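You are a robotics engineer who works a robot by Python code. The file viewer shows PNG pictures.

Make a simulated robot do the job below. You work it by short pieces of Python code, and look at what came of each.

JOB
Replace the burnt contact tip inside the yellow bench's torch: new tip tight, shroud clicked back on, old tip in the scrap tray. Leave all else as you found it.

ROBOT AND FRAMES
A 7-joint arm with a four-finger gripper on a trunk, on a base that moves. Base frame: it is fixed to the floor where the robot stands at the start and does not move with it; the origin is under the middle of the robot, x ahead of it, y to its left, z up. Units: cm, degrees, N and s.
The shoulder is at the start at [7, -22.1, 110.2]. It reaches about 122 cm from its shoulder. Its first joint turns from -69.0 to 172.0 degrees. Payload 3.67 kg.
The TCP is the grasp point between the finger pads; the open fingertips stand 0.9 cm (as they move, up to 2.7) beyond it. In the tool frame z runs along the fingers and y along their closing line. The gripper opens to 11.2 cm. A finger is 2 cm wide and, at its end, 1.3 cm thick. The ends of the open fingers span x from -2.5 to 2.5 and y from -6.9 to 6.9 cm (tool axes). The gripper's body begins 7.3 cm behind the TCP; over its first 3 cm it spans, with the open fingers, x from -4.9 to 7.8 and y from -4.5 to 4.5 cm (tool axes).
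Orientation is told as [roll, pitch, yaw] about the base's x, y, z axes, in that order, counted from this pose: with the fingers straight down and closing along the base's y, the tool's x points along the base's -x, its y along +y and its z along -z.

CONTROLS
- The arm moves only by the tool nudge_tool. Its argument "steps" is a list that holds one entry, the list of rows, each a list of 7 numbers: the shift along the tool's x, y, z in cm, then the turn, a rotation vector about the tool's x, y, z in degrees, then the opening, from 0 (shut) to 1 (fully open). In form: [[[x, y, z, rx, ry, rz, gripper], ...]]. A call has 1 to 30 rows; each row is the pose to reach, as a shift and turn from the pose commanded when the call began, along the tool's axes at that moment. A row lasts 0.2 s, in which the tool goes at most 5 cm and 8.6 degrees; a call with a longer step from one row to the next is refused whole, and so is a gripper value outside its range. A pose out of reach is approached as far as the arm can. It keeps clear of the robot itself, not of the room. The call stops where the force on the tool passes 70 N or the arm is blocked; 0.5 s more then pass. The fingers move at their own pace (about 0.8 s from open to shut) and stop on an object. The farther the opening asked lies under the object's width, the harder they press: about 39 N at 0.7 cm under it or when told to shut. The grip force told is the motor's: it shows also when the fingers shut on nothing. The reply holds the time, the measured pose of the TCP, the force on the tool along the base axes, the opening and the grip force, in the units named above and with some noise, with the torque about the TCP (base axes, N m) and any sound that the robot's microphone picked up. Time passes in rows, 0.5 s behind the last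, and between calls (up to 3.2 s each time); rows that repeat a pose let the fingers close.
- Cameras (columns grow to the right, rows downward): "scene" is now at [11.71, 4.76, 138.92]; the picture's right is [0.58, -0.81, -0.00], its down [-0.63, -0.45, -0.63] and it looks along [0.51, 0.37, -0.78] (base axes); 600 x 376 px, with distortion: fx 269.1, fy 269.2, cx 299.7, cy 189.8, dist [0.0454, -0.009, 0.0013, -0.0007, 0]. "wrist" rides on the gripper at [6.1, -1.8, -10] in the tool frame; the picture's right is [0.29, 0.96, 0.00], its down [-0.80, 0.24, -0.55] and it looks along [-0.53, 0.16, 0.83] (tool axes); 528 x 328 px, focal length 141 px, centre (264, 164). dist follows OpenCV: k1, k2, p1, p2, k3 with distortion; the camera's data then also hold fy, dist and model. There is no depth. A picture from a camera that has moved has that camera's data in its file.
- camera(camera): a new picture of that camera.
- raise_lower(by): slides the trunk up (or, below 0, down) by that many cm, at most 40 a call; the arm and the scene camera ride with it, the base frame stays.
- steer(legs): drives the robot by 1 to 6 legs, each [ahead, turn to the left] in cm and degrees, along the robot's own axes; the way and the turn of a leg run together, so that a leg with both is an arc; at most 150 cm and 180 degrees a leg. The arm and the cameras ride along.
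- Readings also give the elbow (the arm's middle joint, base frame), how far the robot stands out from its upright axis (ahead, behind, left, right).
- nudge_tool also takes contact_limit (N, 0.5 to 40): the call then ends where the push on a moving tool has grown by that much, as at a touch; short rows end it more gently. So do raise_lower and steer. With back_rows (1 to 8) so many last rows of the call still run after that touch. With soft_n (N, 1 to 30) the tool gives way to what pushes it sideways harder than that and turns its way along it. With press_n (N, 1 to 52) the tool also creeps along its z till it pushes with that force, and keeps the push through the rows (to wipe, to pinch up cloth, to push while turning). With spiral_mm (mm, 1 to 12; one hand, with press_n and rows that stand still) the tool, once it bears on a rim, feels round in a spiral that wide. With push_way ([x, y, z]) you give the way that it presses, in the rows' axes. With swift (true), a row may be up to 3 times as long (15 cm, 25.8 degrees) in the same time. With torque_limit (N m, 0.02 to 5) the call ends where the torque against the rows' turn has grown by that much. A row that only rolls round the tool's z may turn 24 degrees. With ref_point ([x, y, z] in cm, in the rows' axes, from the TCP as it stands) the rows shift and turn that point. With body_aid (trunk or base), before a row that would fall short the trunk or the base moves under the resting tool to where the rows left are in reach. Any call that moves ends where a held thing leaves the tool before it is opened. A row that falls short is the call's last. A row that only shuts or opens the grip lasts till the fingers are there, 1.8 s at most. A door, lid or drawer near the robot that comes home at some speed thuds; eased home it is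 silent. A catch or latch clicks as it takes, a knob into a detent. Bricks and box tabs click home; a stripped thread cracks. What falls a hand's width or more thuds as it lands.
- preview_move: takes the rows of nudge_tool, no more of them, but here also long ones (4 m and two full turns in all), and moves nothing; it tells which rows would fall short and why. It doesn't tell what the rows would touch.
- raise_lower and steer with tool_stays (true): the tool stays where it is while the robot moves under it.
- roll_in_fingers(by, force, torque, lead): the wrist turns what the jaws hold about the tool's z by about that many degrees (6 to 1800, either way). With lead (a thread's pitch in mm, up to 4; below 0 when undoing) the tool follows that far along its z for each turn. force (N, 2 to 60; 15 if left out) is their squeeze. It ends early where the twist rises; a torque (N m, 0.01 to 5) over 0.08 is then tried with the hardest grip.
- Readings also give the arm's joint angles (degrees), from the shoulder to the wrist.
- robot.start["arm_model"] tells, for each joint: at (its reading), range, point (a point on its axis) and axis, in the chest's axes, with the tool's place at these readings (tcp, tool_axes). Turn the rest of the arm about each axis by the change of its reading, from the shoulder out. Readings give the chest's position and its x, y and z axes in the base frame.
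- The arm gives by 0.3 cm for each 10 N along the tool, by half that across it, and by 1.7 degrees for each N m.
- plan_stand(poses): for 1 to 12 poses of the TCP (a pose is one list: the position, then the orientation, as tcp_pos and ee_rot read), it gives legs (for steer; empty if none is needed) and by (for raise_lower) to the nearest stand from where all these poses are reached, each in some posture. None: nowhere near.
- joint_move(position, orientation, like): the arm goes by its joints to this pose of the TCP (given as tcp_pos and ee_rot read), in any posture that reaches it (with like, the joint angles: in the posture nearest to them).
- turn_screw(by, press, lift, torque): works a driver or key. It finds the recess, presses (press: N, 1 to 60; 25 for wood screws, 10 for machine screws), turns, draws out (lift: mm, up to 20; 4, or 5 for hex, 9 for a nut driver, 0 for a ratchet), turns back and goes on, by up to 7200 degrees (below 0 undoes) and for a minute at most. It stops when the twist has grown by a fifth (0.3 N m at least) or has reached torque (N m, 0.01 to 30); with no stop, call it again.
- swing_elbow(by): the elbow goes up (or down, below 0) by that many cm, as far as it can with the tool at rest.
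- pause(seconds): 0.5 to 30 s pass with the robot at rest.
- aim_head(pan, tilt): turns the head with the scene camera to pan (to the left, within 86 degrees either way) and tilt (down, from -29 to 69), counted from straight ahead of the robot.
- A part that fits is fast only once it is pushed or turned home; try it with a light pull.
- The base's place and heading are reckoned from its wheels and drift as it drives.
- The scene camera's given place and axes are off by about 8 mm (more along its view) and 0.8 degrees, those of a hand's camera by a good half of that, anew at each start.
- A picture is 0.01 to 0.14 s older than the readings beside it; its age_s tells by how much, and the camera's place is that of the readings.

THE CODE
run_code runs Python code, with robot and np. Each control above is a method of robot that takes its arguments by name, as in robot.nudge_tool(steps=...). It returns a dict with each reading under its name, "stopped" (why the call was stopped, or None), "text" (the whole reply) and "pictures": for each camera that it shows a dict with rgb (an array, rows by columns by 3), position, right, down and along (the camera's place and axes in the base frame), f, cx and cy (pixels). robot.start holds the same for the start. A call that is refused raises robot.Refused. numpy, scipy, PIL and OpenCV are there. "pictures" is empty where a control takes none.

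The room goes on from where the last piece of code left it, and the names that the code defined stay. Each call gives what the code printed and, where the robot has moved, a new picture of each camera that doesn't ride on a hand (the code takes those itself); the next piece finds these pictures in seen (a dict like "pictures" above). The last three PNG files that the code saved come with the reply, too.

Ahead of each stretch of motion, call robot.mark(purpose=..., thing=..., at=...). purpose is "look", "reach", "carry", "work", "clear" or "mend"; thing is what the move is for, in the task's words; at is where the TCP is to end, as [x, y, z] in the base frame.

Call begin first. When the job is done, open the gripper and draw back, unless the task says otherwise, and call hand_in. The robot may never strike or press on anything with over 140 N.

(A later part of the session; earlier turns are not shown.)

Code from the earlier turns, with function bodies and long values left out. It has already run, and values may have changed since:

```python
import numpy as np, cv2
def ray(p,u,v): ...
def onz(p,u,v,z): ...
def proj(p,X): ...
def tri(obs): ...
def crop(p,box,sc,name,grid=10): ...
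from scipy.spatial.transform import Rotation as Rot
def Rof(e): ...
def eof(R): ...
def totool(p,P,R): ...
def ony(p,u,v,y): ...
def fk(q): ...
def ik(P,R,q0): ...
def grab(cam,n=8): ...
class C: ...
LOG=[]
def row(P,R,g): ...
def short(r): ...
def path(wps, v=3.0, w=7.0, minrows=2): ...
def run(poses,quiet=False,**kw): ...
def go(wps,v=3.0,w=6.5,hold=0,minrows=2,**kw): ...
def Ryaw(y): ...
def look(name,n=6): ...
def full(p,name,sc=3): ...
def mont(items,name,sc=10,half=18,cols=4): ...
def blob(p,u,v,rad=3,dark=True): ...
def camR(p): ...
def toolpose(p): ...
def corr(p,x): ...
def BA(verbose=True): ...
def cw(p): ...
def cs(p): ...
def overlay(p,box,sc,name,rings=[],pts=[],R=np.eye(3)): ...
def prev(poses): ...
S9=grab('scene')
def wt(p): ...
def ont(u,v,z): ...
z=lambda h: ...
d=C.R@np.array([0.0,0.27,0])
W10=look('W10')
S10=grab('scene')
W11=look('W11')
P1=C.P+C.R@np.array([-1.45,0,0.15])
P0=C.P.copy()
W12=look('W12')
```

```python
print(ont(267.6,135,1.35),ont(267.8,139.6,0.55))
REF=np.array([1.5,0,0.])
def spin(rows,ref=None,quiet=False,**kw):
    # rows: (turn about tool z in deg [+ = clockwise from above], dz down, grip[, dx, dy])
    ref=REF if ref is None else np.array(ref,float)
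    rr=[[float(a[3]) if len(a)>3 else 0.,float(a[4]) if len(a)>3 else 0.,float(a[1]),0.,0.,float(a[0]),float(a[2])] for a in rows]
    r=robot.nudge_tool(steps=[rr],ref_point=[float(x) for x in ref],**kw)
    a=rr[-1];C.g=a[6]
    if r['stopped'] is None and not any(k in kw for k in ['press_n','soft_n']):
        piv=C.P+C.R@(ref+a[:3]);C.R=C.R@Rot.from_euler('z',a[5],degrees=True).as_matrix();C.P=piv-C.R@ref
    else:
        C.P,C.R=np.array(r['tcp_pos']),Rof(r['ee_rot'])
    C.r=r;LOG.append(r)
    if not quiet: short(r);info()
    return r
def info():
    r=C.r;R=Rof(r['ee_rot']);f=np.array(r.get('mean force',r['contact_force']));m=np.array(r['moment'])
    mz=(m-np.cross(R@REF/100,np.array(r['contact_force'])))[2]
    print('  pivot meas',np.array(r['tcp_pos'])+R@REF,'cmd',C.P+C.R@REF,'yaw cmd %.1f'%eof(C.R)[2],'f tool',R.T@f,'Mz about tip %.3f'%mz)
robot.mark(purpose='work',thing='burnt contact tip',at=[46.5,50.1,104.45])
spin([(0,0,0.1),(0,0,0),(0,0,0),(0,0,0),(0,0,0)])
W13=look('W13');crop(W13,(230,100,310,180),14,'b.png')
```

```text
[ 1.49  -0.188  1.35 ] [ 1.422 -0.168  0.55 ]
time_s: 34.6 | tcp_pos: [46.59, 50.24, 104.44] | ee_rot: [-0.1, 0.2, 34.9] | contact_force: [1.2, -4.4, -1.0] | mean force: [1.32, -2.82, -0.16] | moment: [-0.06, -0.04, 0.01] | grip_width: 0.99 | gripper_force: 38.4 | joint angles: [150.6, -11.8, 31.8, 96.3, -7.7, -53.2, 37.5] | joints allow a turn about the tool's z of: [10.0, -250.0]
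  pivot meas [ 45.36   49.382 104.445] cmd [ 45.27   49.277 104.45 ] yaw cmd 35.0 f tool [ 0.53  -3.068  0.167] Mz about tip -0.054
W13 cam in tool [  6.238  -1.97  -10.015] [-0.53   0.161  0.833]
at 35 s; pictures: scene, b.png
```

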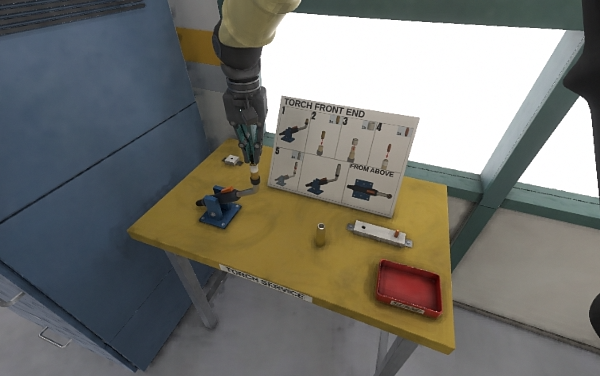

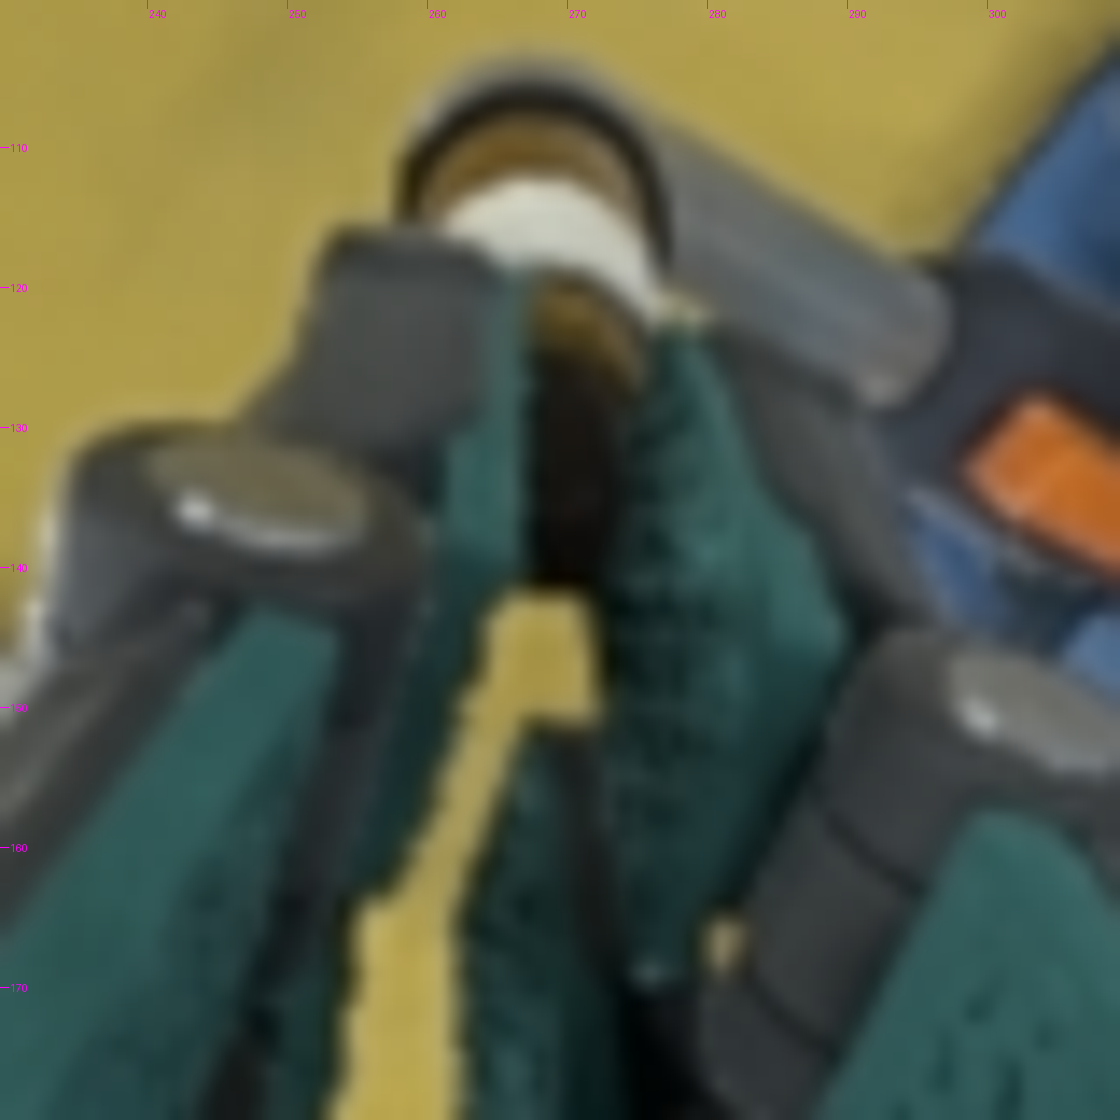

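```python
REF=np.array([1.45,0,0.])
an=[0,-3,-8,-15,-23,-32,-42,-52,-62,-72,-81,-87,-90,-90,-90]
spin([(a,a/360*0.125,0,0,-0.06) for a in an])
W14=look('W14');crop(W14,(230,100,310,180),14,'b.png')
```

```text
Traceback (most recent call last):
  File "code27", line 4, in <module>
    spin([(a,a/360*0.125,0,0,-0.06) for a in an])
    ~~~~^^^^^^^^^^^^^^^^^^^^^^^^^^^^^^^^^^^^^^^^^
  File "code26", line 8, in spin
    r=robot.nudge_tool(steps=[rr],ref_point=[float(x) for x in ref],**kw)
Refused: row 6 steps farther than a row can; nothing moved
at 35 s; pictures: scene
```

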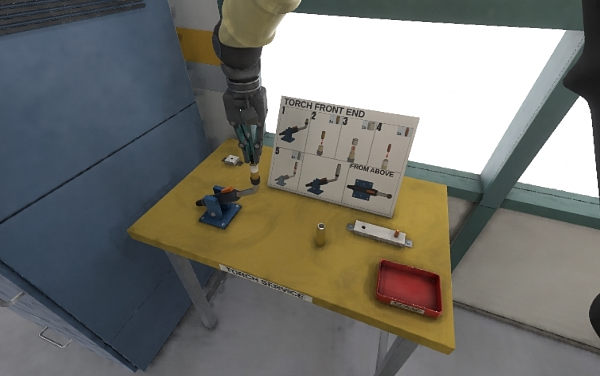

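```python
an=[0,-3,-9,-17,-25.5,-34,-42.5,-51,-59.5,-68,-76.5,-85,-90,-90,-90]
spin([(a,a/360*0.125,0,0,-0.06) for a in an])
W14=look('W14');crop(W14,(230,100,310,180),14,'b.png')
```

```text
time_s: 37.7 | tcp_pos: [44.66, 50.47, 104.45] | ee_rot: [0.1, -0.2, 125.0] | contact_force: [-1.8, 0.9, -0.2] | mean force: [-1.57, -0.17, 0.19] | moment: [0.0, -0.05, 0.03] | grip_width: 0.99 | gripper_force: 38.8 | joint angles: [139.4, 1.3, 49.5, 97.1, -35.6, -60.0, -29.4] | joints allow a turn about the tool's z of: [100.0, -160.0]
  pivot meas [ 45.492  49.282 104.445] cmd [ 45.345  49.256 104.481] yaw cmd 125.0 f tool [-0.762  1.384 -0.185] Mz about tip 0.044
W14 cam in tool [  6.067  -1.741 -10.024] [-0.528  0.162  0.834]
at 38 s; pictures: scene, b.png
```

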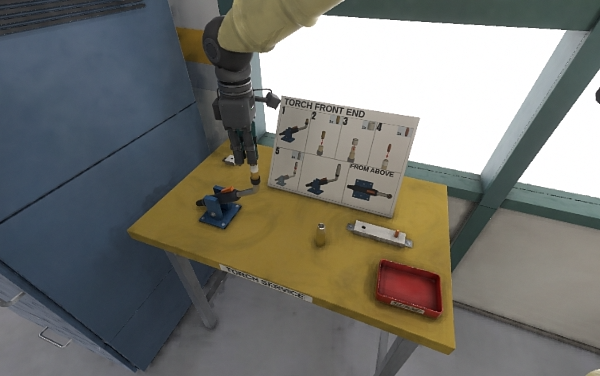

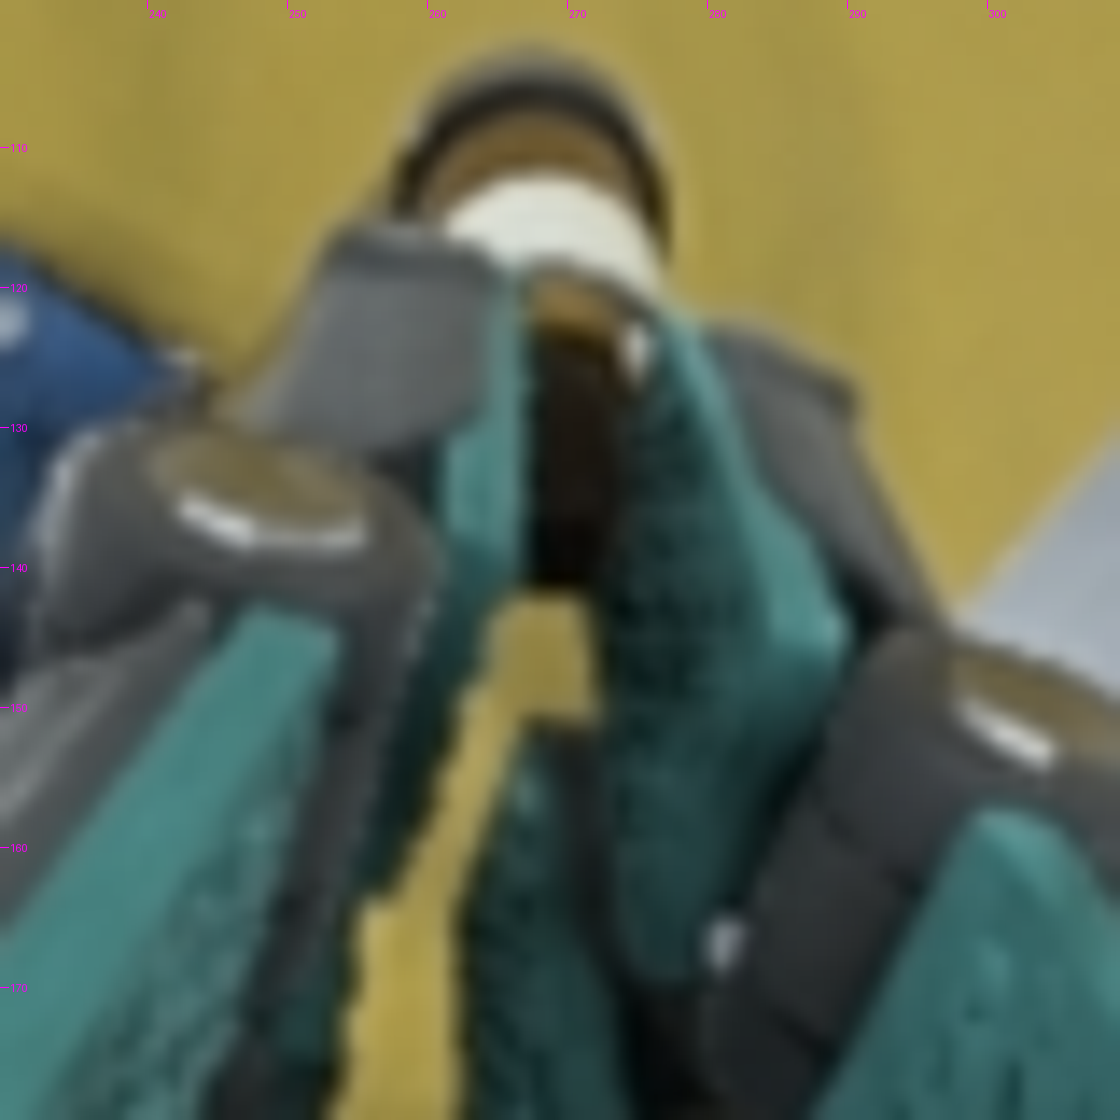

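```python
an=[-6]+list(np.linspace(-14.5,-105,12))+[-110,-110,-110,-110]
spin([(a,a/110*0.2,0,0,0.02) for a in an])
print(C.r['elbow'])
W15=look('W15');crop(W15,(230,100,310,180),14,'b.png')
S15=grab('scene');crop(S15,(225,130,285,195),16,'c.png')
```

```text
time_s: 41.2 | tcp_pos: [44.56, 48.04, 104.62] | ee_rot: [-0.2, -0.2, -125.2] | contact_force: [1.4, -1.3, -1.7] | mean force: [0.98, -1.73, -2.6] | moment: [-0.07, -0.04, 0.01] | grip_width: 0.99 | gripper_force: 38.9 | joint angles: [125.2, 12.6, 68.0, 100.4, -57.0, -73.3, -124.2] | joints allow a turn about the tool's z of: [220.0, -50.0]
  pivot meas [ 45.396  49.225 104.615] cmd [ 45.329  49.245 104.681] yaw cmd -125.0 f tool [-0.84   1.807  2.597] Mz about tip 0.037
[58.33, 3.38, 138.82]
W15 cam in tool [ 6.135 -1.732 -9.915] [-0.53   0.161  0.833]
at 41 s; pictures: scene, b.png, c.png
```

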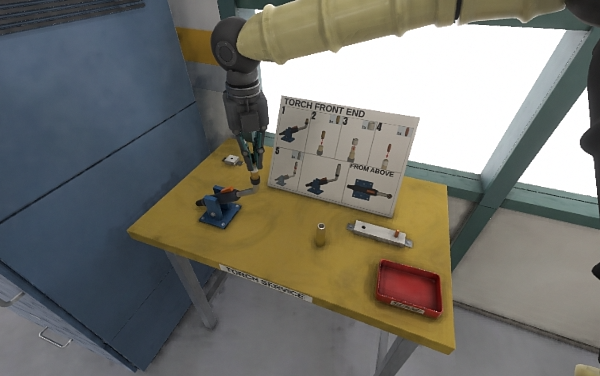

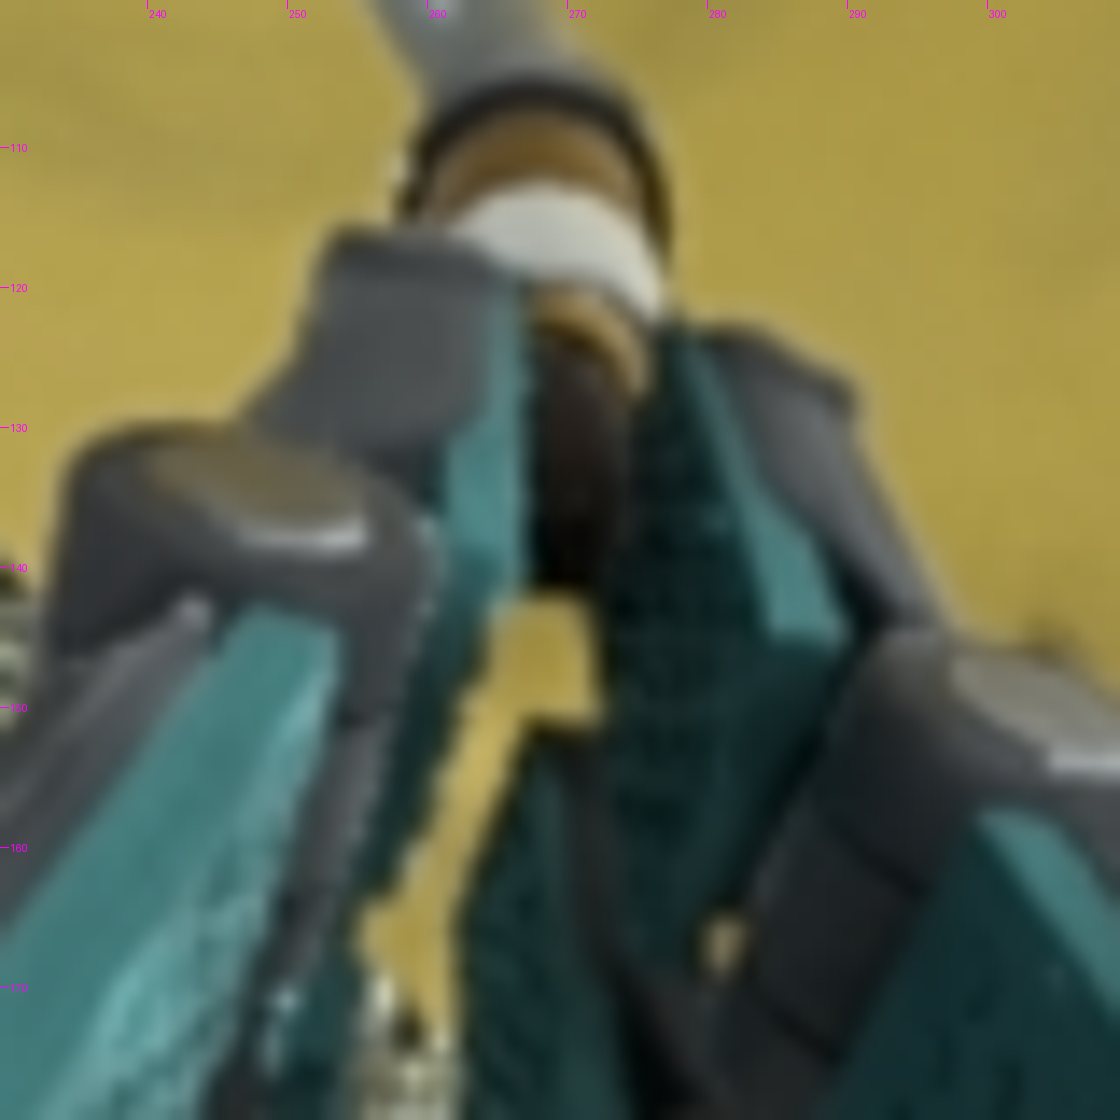

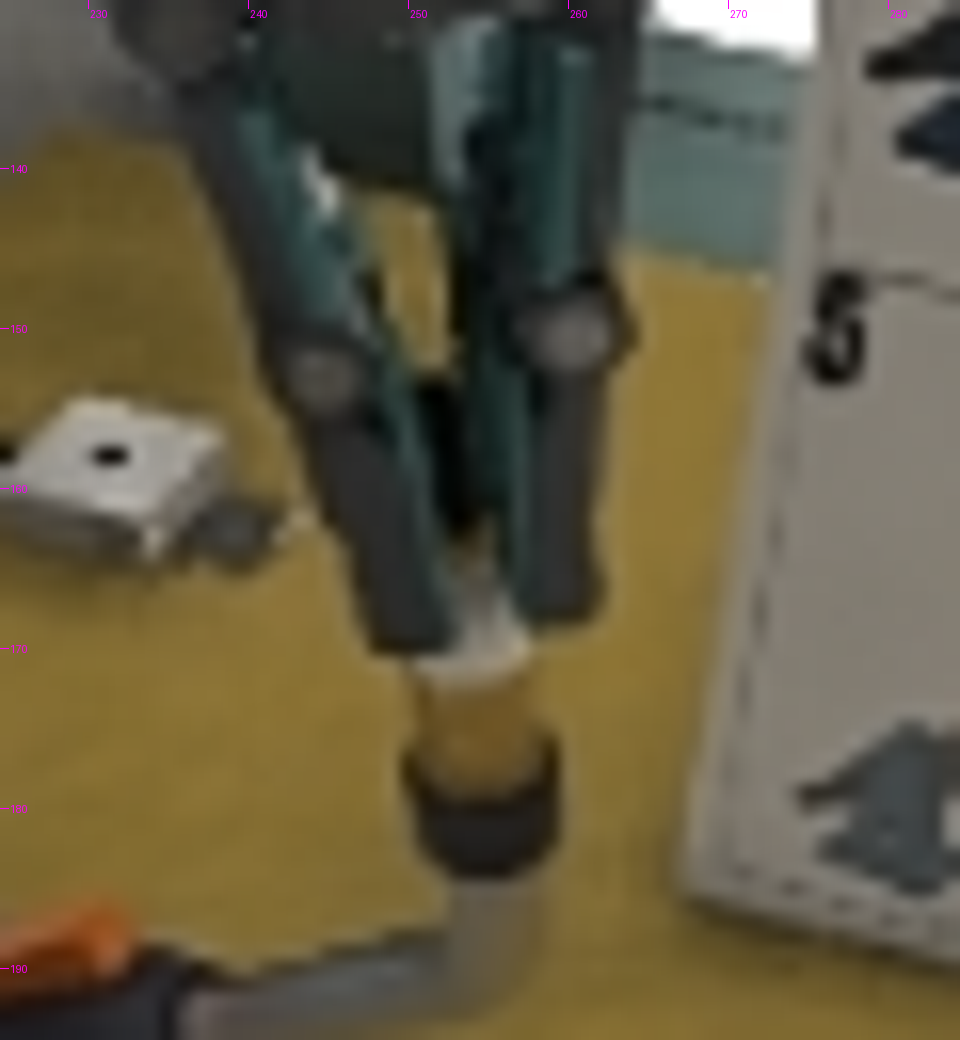

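```python
def ease(total,step,a=0.2):
    n=int(np.ceil(abs(total)/step/(1-a)));u=np.arange(1,n+1)/n;vm=1/(1-a)
    return total*np.where(u<a,vm*u*u/(2*a),np.where(u>1-a,1-vm*(1-u)**2/(2*a),vm*(u-a/2)))
TURN=200
def back(ang,dz,g=0.2,**kw):
    return spin([(0,0,g)]+[(a,dz*a/ang,g) for a in ease(ang,22)],swift=True,**kw)
def stroke(ang,dz,step=13,**kw):
    e=ease(ang,step,0.15)
    return spin([(0,0,0)]+[(a,dz*a/ang,0) for a in e]+[(ang,dz,0)]*2,swift=True,**kw)
back(200,0.16)
W16=look('W16',3);crop(W16,(230,100,310,180),10,'a.png')
stroke(-200,-0.23);TURN+=200
W17=look('W17',3);crop(W17,(230,100,310,180),10,'b.png')
```

```text
time_s: 44.5 | tcp_pos: [46.75, 49.99, 104.45] | ee_rot: [0.2, 0.1, 34.9] | contact_force: [0.6, -0.1, -0.9] | moment: [-0.04, 0.01, -0.01] | grip_width: 2.23 | gripper_force: 0.0 | joint angles: [150.5, -11.5, 31.8, 96.4, -7.8, -53.0, 37.4] | joints allow a turn about the tool's z of: [10.0, -250.0]
  pivot meas [ 45.561  49.16  104.453] cmd [ 45.329  49.245 104.521] yaw cmd 35.0 f tool [-0.436 -0.428  0.898] Mz about tip -0.016
W16 cam in tool [  6.048  -1.793 -10.066] [-0.53   0.159  0.833]
time_s: 49.3 | tcp_pos: [44.6, 47.97, 104.7] | ee_rot: [-0.4, 0.0, -125.0] | contact_force: [-3.6, 1.7, -5.8] | mean force: [-3.45, 0.62, -5.6] | moment: [-0.07, 0.14, 0.01] | grip_width: 0.99 | gripper_force: 38.8 | joint angles: [124.8, 13.0, 68.5, 100.7, -57.5, -73.4, -124.1] | joints allow a turn about the tool's z of: [220.0, -50.0]
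  pivot meas [ 45.432  49.158 104.7  ] cmd [ 45.329  49.245 104.751] yaw cmd -125.0 f tool [-1.471 -3.143  5.622] Mz about tip -0.047
W17 cam in tool [ 6.216 -1.932 -9.977] [-0.532  0.16   0.832]
at 49 s; pictures: scene, a.png, b.png
```

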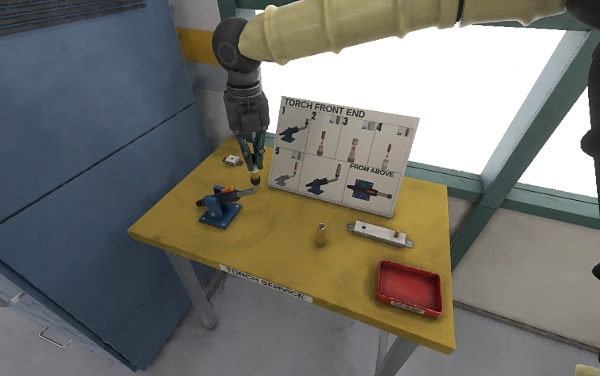

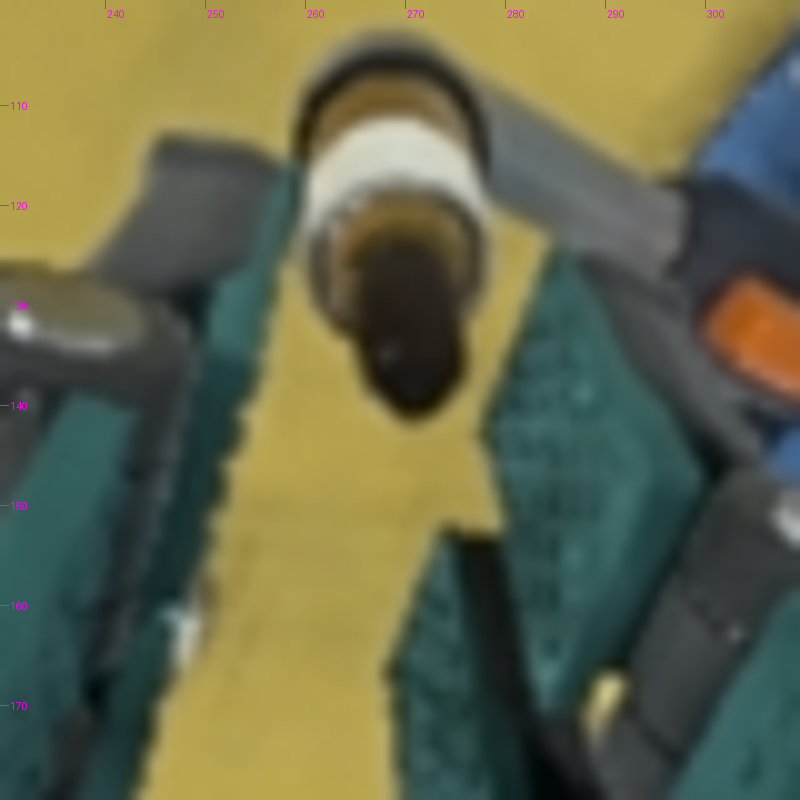

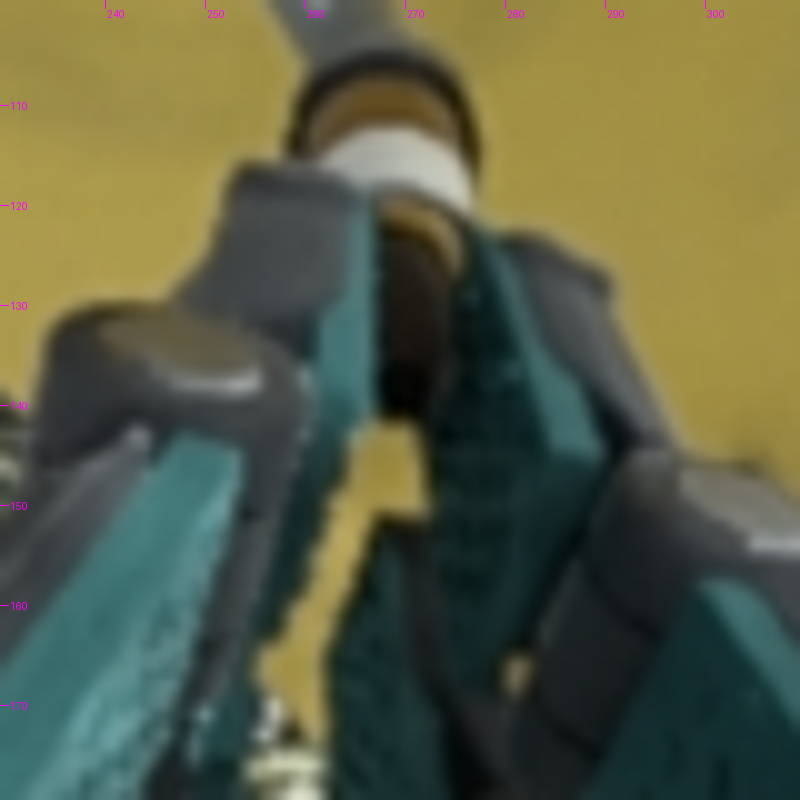

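```python
def brief(tag):
    r=C.r;R=Rof(r['ee_rot']);f=np.array(r.get('mean force',r['contact_force']));m=np.array(r['moment'])
    mz=(m-np.cross(R@REF/100,np.array(r['contact_force'])))[2]
    ex=[l for l in r['text'].split('\n') if l.startswith(('heard','stopped'))]
    print(tag,'t',r['time_s'],'piv',np.array(r['tcp_pos'])+R@REF,'cmd',C.P+C.R@REF,'F',f,'Mz %.3f'%mz,'w',r['grip_width'],'yaw',r['ee_rot'][2],ex)
    return f
free=False;UP=[]
for k in range(3):
    back(200,0.16,quiet=True);brief('back')
    UP.append(look('U%d'%TURN,3))
    stroke(-200,-0.23,quiet=True);TURN+=200
    f=brief('stroke %d'%TURN)
    if C.r['stopped'] or f[2]>-1.5 or np.hypot(f[0],f[1])>12: break
W17=look('W17',3)
mont([('%d'%i,p,268,125) for i,p in enumerate([W16]+UP+[W17])],'a.png',sc=10,half=24,cols=3)
S17=grab('scene');crop(S17,(225,130,285,195),16,'c.png')
```

```text
back t 53.3 piv [ 45.358  49.215 104.71 ] cmd [ 45.329  49.245 104.591] F [0.  0.2 0.6] Mz 0.002 w 2.24 yaw 34.7 []
U400 cam in tool [ 6.118 -1.792 -9.843] [-0.53   0.16   0.833]
stroke 600 t 58.0 piv [ 45.34   49.292 104.695] cmd [ 45.329  49.245 104.821] F [-0.45 -0.88 -2.68] Mz 0.048 w 0.99 yaw -125.4 []
back t 61.4 piv [ 45.511  49.11  104.82 ] cmd [ 45.329  49.245 104.661] F [ 0.4  0.1 -0.5] Mz -0.002 w 2.24 yaw 34.9 []
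U600 cam in tool [ 6.15  -1.598 -9.854] [-0.531  0.158  0.833]
stroke 800 t 66.2 piv [ 45.372  49.198 104.712] cmd [ 45.329  49.245 104.891] F [-0.81 -0.75 -3.39] Mz 0.003 w 0.98 yaw -125.0 []
back t 69.5 piv [ 45.359  49.192 104.938] cmd [ 45.329  49.245 104.731] F [-0.1 -0.9  0.1] Mz -0.010 w 2.25 yaw 34.8 []
U800 cam in tool [  5.964  -1.69  -10.015] [-0.531  0.162  0.832]
stroke 1000 t 74.2 piv [ 45.418  49.103 104.905] cmd [ 45.329  49.245 104.961] F [-1.52 -0.7  -2.89] Mz 0.012 w 0.99 yaw -125.3 []
W17 cam in tool [  6.08   -1.885 -10.068] [-0.529  0.162  0.833]
at 74 s; pictures: scene, a.png, c.png
```

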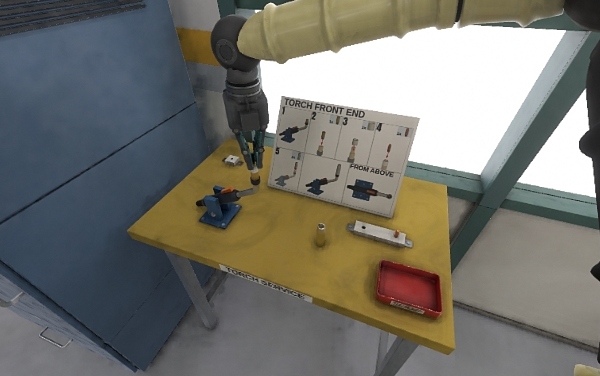

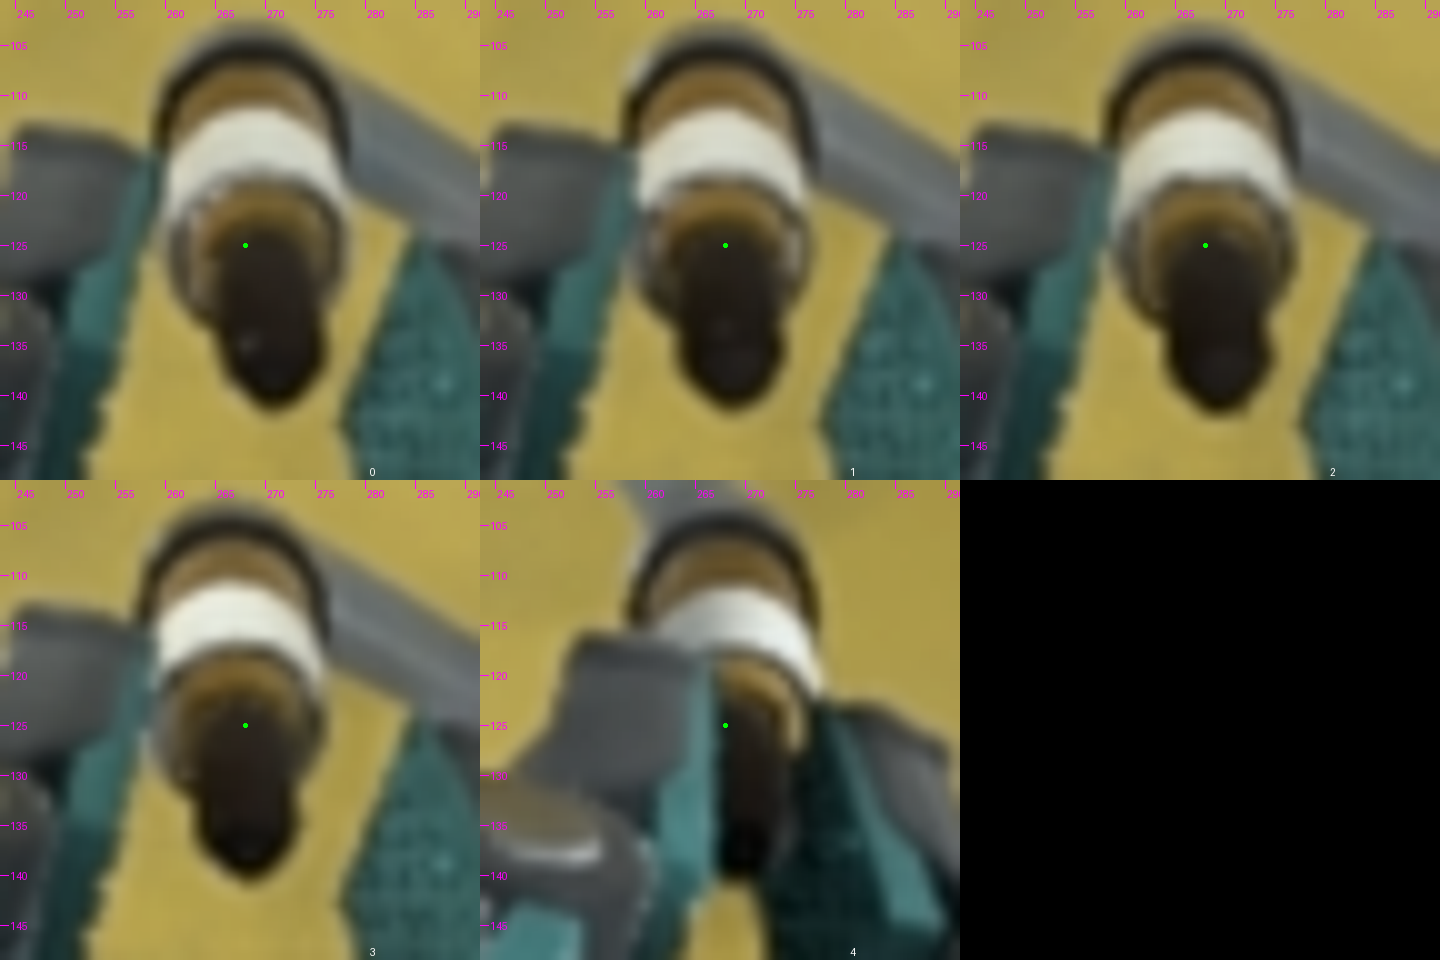

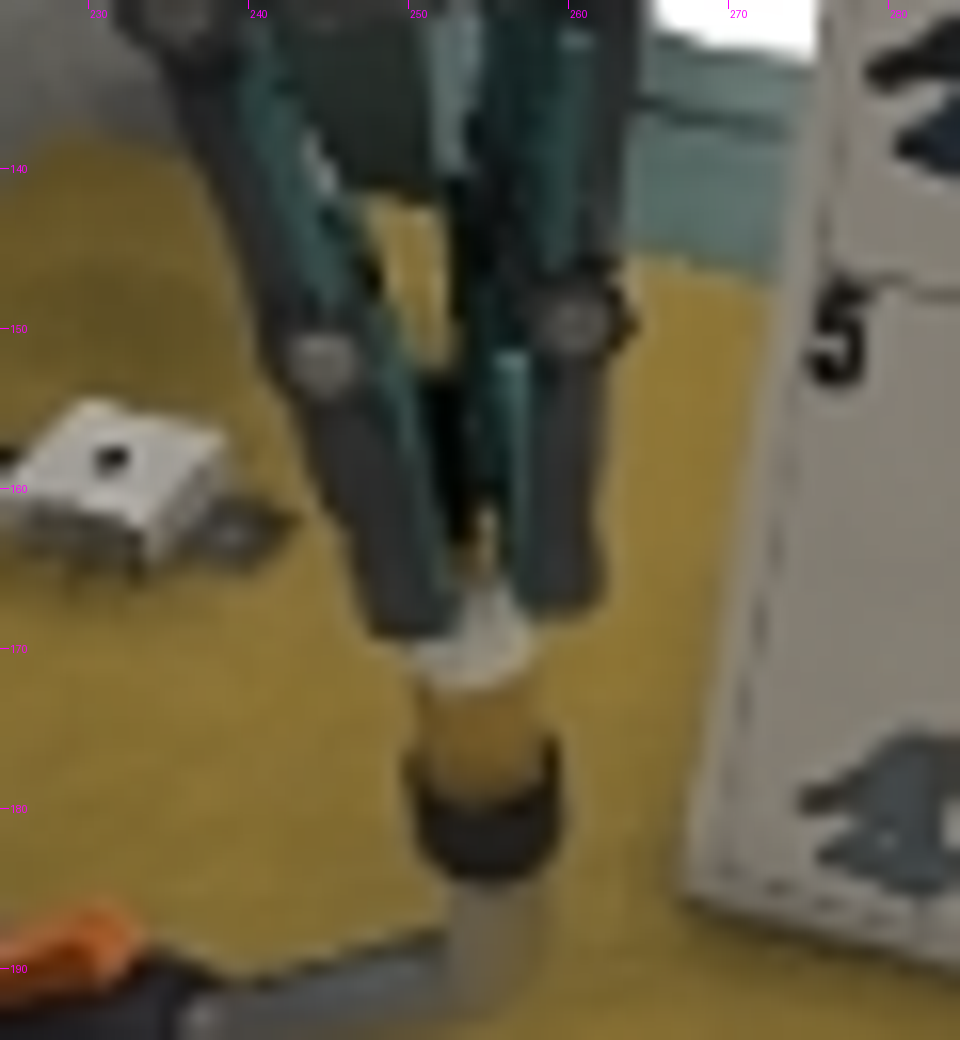

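```python
from scipy.ndimage import map_coordinates
def prof(p,u0,v0,u1,v1,n=200,ch=None):
    g=p['rgb'].astype(float);g=g.mean(2) if ch is None else g[...,ch]
    t=np.linspace(0,1,n);return v0+(v1-v0)*t,map_coordinates(g,[v0+(v1-v0)*t,u0+(u1-u0)*t],order=1)
def edge(v,g):
    m=(g[:10].mean()+g[-10:].mean())/2;i=np.argmax((g>m)!=(g[0]>m));return v[i]
for n,p,u in [('0',W12,267.8),('200',W16,270.7),('400',UP[0],268.7),('600',UP[1],269.3),('800',UP[2],268.3)]:
    a=edge(*prof(p,u,137,u,146));b=edge(*prof(p,u-1.3,108.5,u-1.3,115.5,ch=2));print(n,round(a,2),round(b,2),round(a-b,2))
for n,p in [('S9',S9),('S10',S10),('S15',S15),('S17',S17)]:
    print(n,edge(*prof(p,251.6,150,251.9,157)),edge(*prof(p,255,181,255,187.5)))
```

```text
0 142.61 112.4 30.2
200 141.61 111.38 30.23
400 141.66 111.49 30.17
600 142.11 111.63 30.48
800 140.66 110.75 29.91
S9 153.2713567839196 184.72361809045225
S10 153.23618090452263 184.69095477386935
S15 152.88442211055278 184.5929648241206
S17 152.70854271356785 185.0502512562814
at 74 s; pictures: none, as the robot has not moved
```

```python
UP=[]
for k in range(4):
    back(200,0.17,quiet=True);brief('back')
    UP.append(look('U%d'%TURN,3))
    stroke(-200,-0.23,quiet=True);TURN+=200
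    f=brief('stroke %d'%TURN)
    if C.r['stopped'] or f[2]>-1.5 or np.hypot(f[0],f[1])>12 or 'heard' in C.r['text']: break
W18=look('W18',3)
mont([('%d'%i,p,268,125) for i,p in enumerate(UP+[W18])],'a.png',sc=10,half=24,cols=3)
S18=grab('scene');crop(S18,(225,130,285,195),16,'c.png')
print(edge(*prof(S18,251.6,148,251.9,156)),edge(*prof(S18,255,181,255,187.5)))
```

```text
back t 77.7 piv [ 45.638  49.105 104.903] cmd [ 45.329  49.245 104.791] F [-0.1 -0.1  0. ] Mz -0.020 w 2.25 yaw 34.7 []
U1000 cam in tool [  6.295  -1.705 -10.012] [-0.531  0.16   0.832]
stroke 1200 t 82.5 piv [ 45.418  49.281 104.865] cmd [ 45.329  49.245 105.021] F [-2.63  1.53 -3.71] Mz -0.022 w 1.0 yaw -124.8 []
back t 86.2 piv [ 45.529  49.092 104.943] cmd [ 45.329  49.245 104.851] F [-0.2  0.4  0.3] Mz 0.016 w 2.28 yaw 34.8 []
U1200 cam in tool [ 6.159 -1.81  -9.996] [-0.53   0.16   0.833]
stroke 1400 t 90.9 piv [ 45.432  49.268 105.   ] cmd [ 45.329  49.245 105.081] F [ 0.44  1.99 -2.85] Mz -0.007 w 0.96 yaw -125.0 []
back t 94.2 piv [ 45.459  49.172 104.985] cmd [ 45.329  49.245 104.911] F [ 0.3 -0.1 -0.6] Mz 0.026 w 2.27 yaw 34.8 []
U1400 cam in tool [ 6.14  -1.741 -9.946] [-0.53   0.161  0.833]
stroke 1600 t 99.0 piv [ 45.606  49.115 105.273] cmd [ 45.329  49.245 105.141] F [ 0.24  0.67 -0.28] Mz 0.011 w 1.0 yaw -125.2 []
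W18 cam in tool [ 6.143 -1.951 -9.989] [-0.531  0.161  0.832]
151.4572864321608 185.40954773869348
at 99 s; pictures: scene, a.png, c.png
```

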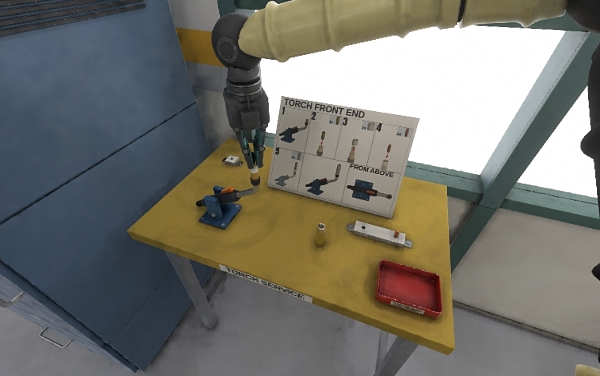

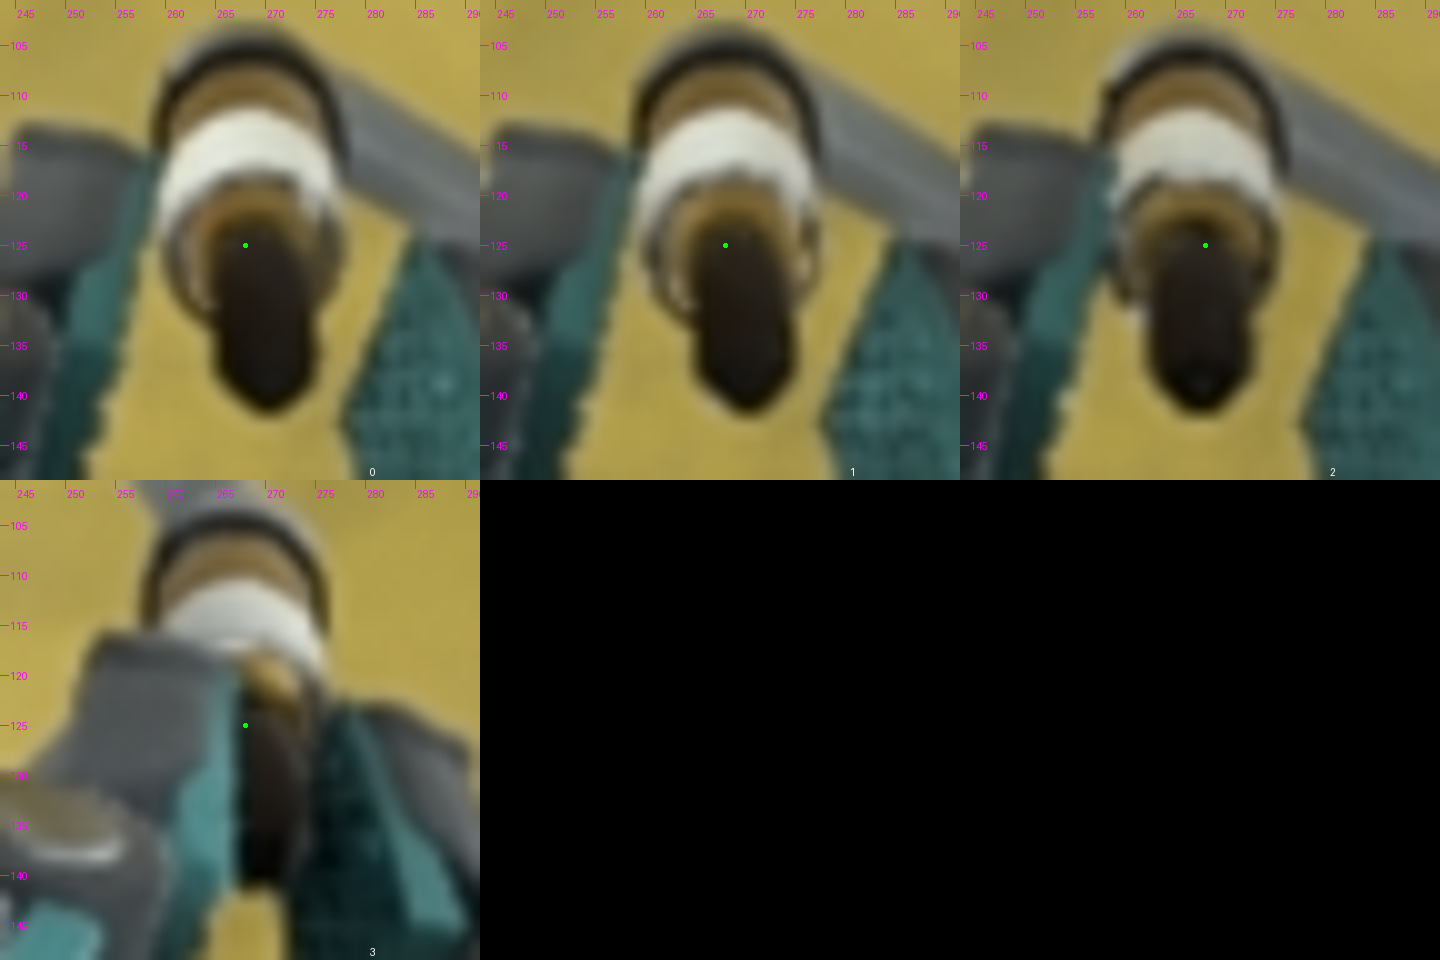

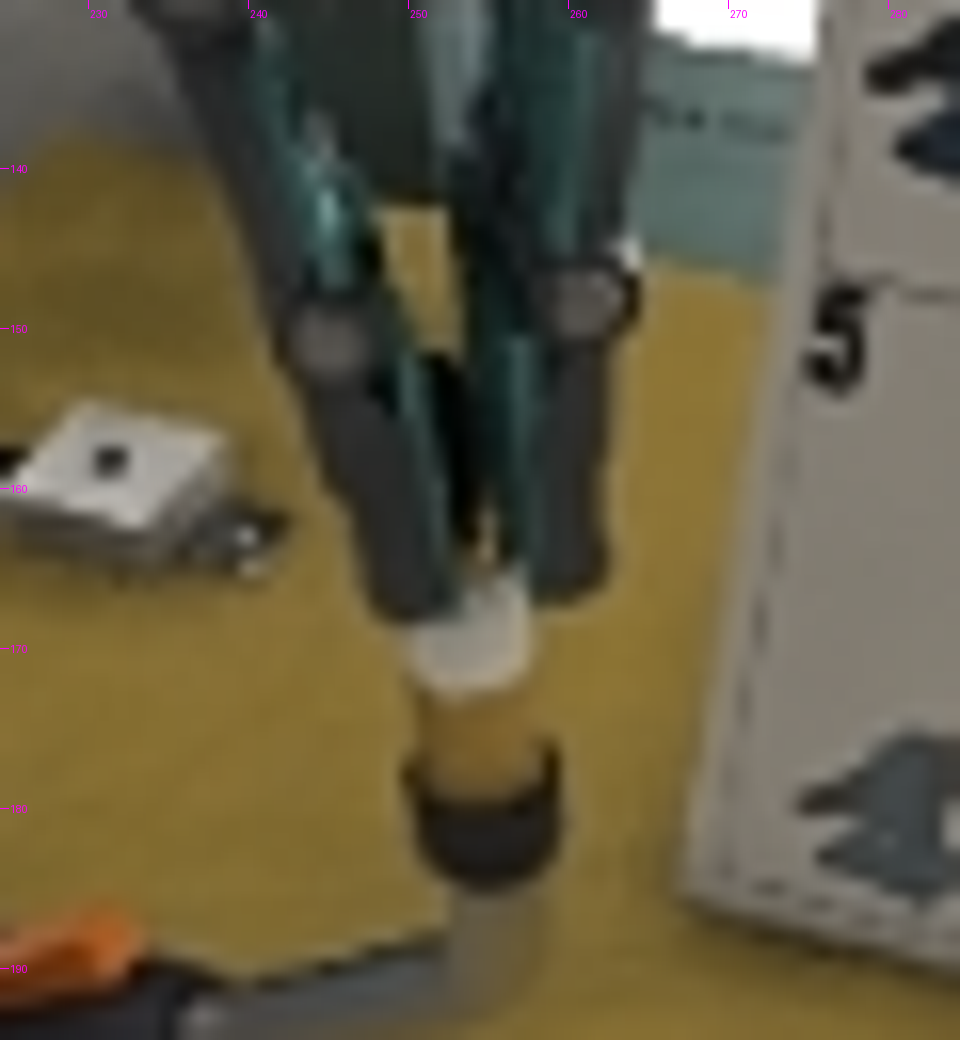

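```python
robot.mark(purpose='carry',thing='burnt contact tip',at=[53,9,83])
PIV=C.P+C.R@REF
spin([(0,-z,0) for z in [0.2,0.5,0.9,1.4,1.9,2.4,2.8,3.0]],contact_limit=7)
W19=look('W19');crop(W19,(230,90,310,170),14,'b.png')
S19=grab('scene');crop(S19,(225,125,285,195),16,'c.png')
```

```text
time_s: 101.0 | tcp_pos: [44.72, 47.96, 108.34] | ee_rot: [-0.3, 0.1, -125.2] | contact_force: [0.0, -0.8, -0.2] | moment: [0.02, 0.0, 0.01] | grip_width: 1.0 | gripper_force: 38.5 | joint angles: [125.6, 13.6, 71.0, 99.2, -56.5, -76.7, -124.5] | joints allow a turn about the tool's z of: [230.0, -50.0]
  pivot meas [ 45.556  49.145 108.343] cmd [ 45.329  49.245 108.141] yaw cmd -125.0 f tool [-0.654  0.462  0.196] Mz about tip 0.017
W19 cam in tool [ 6.055 -1.815 -9.89 ] [-0.53   0.159  0.833]
at 101 s; pictures: scene, b.png, c.png
```

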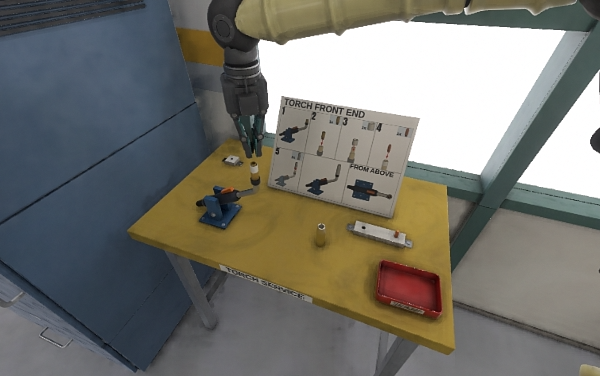

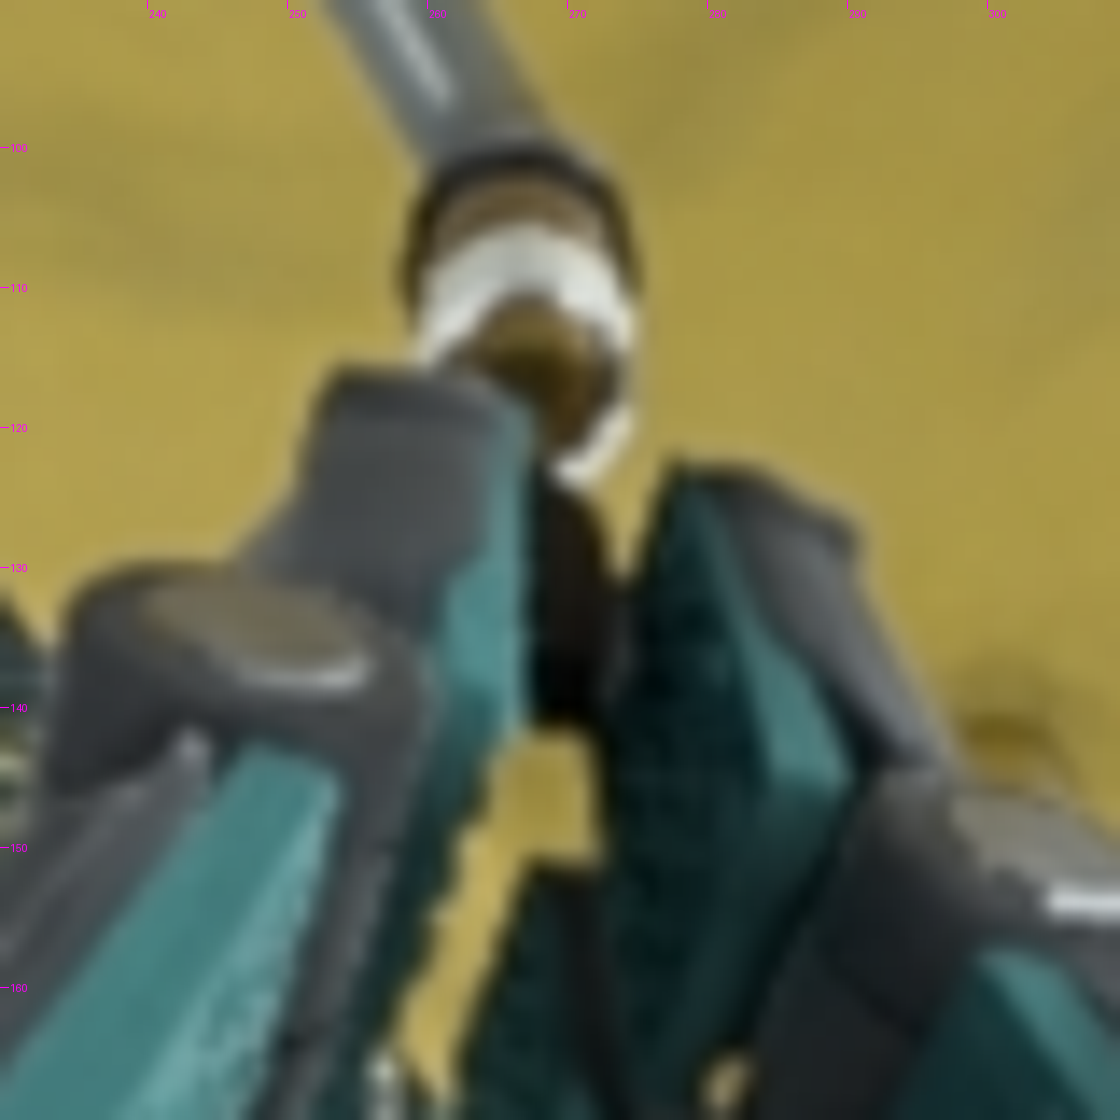

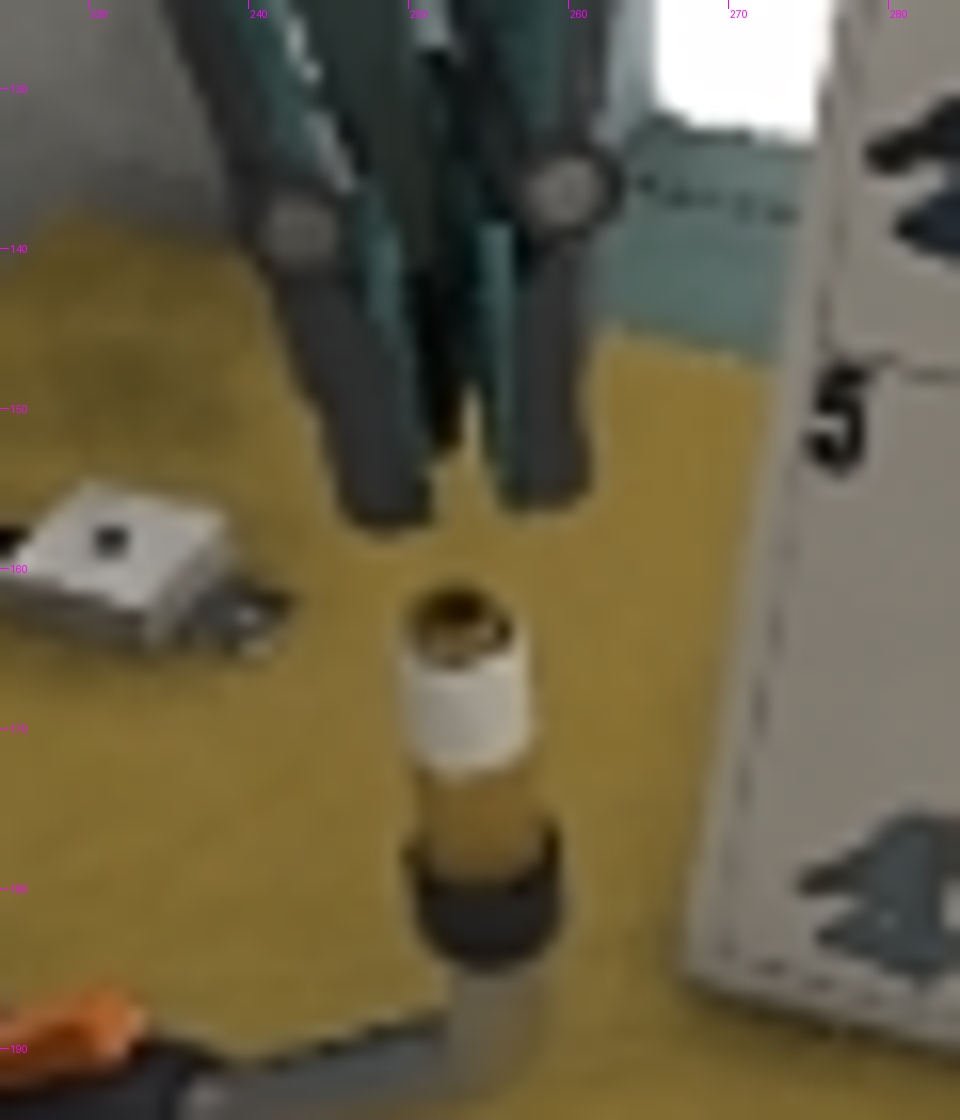

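```python
crop(S19,(365,245,455,325),12,'a.png')
cs19=cs(S19)
cn=[onz(cs19,*a,81.0) for a in [(380,259.5),(440.5,273.5),(443,313),(376.5,296.5)]];print(cn,np.mean(cn,0))
for z in [104.0,104.5,105]:print(z,proj(cs19,[45.45,49.15,z]))
TR=np.mean(cn,0)
Rr=Ryaw(180);Pt_=np.r_[TR[:2],82.4]
wp=[([46.5,40,107],Ryaw(222),0),([51,18,95],Ryaw(190),0),(Pt_+[0,0,5],Rr,0),(Pt_,Rr,0)]
prev(path(wp,v=3.6)[::2]+[(Pt_,Rr,0),(Pt_+[0,0,6],Rr,0),(np.array([63.5,16,88]),Rr,0),(np.array([63.5,16,82.5]),Rr,0)])
```

```text
[array([54.17, 15.84, 81.  ]), array([59.592,  2.76 , 81.   ]), array([50.267, -0.454, 81.   ]), array([44.745, 12.304, 81.   ])] [52.194  7.613 81.   ]
104.0 [251.548 153.549]
104.5 [251.291 151.765]
105 [251.032 149.96 ]
every row is in reach
at 101 s; pictures: scene, a.png
```

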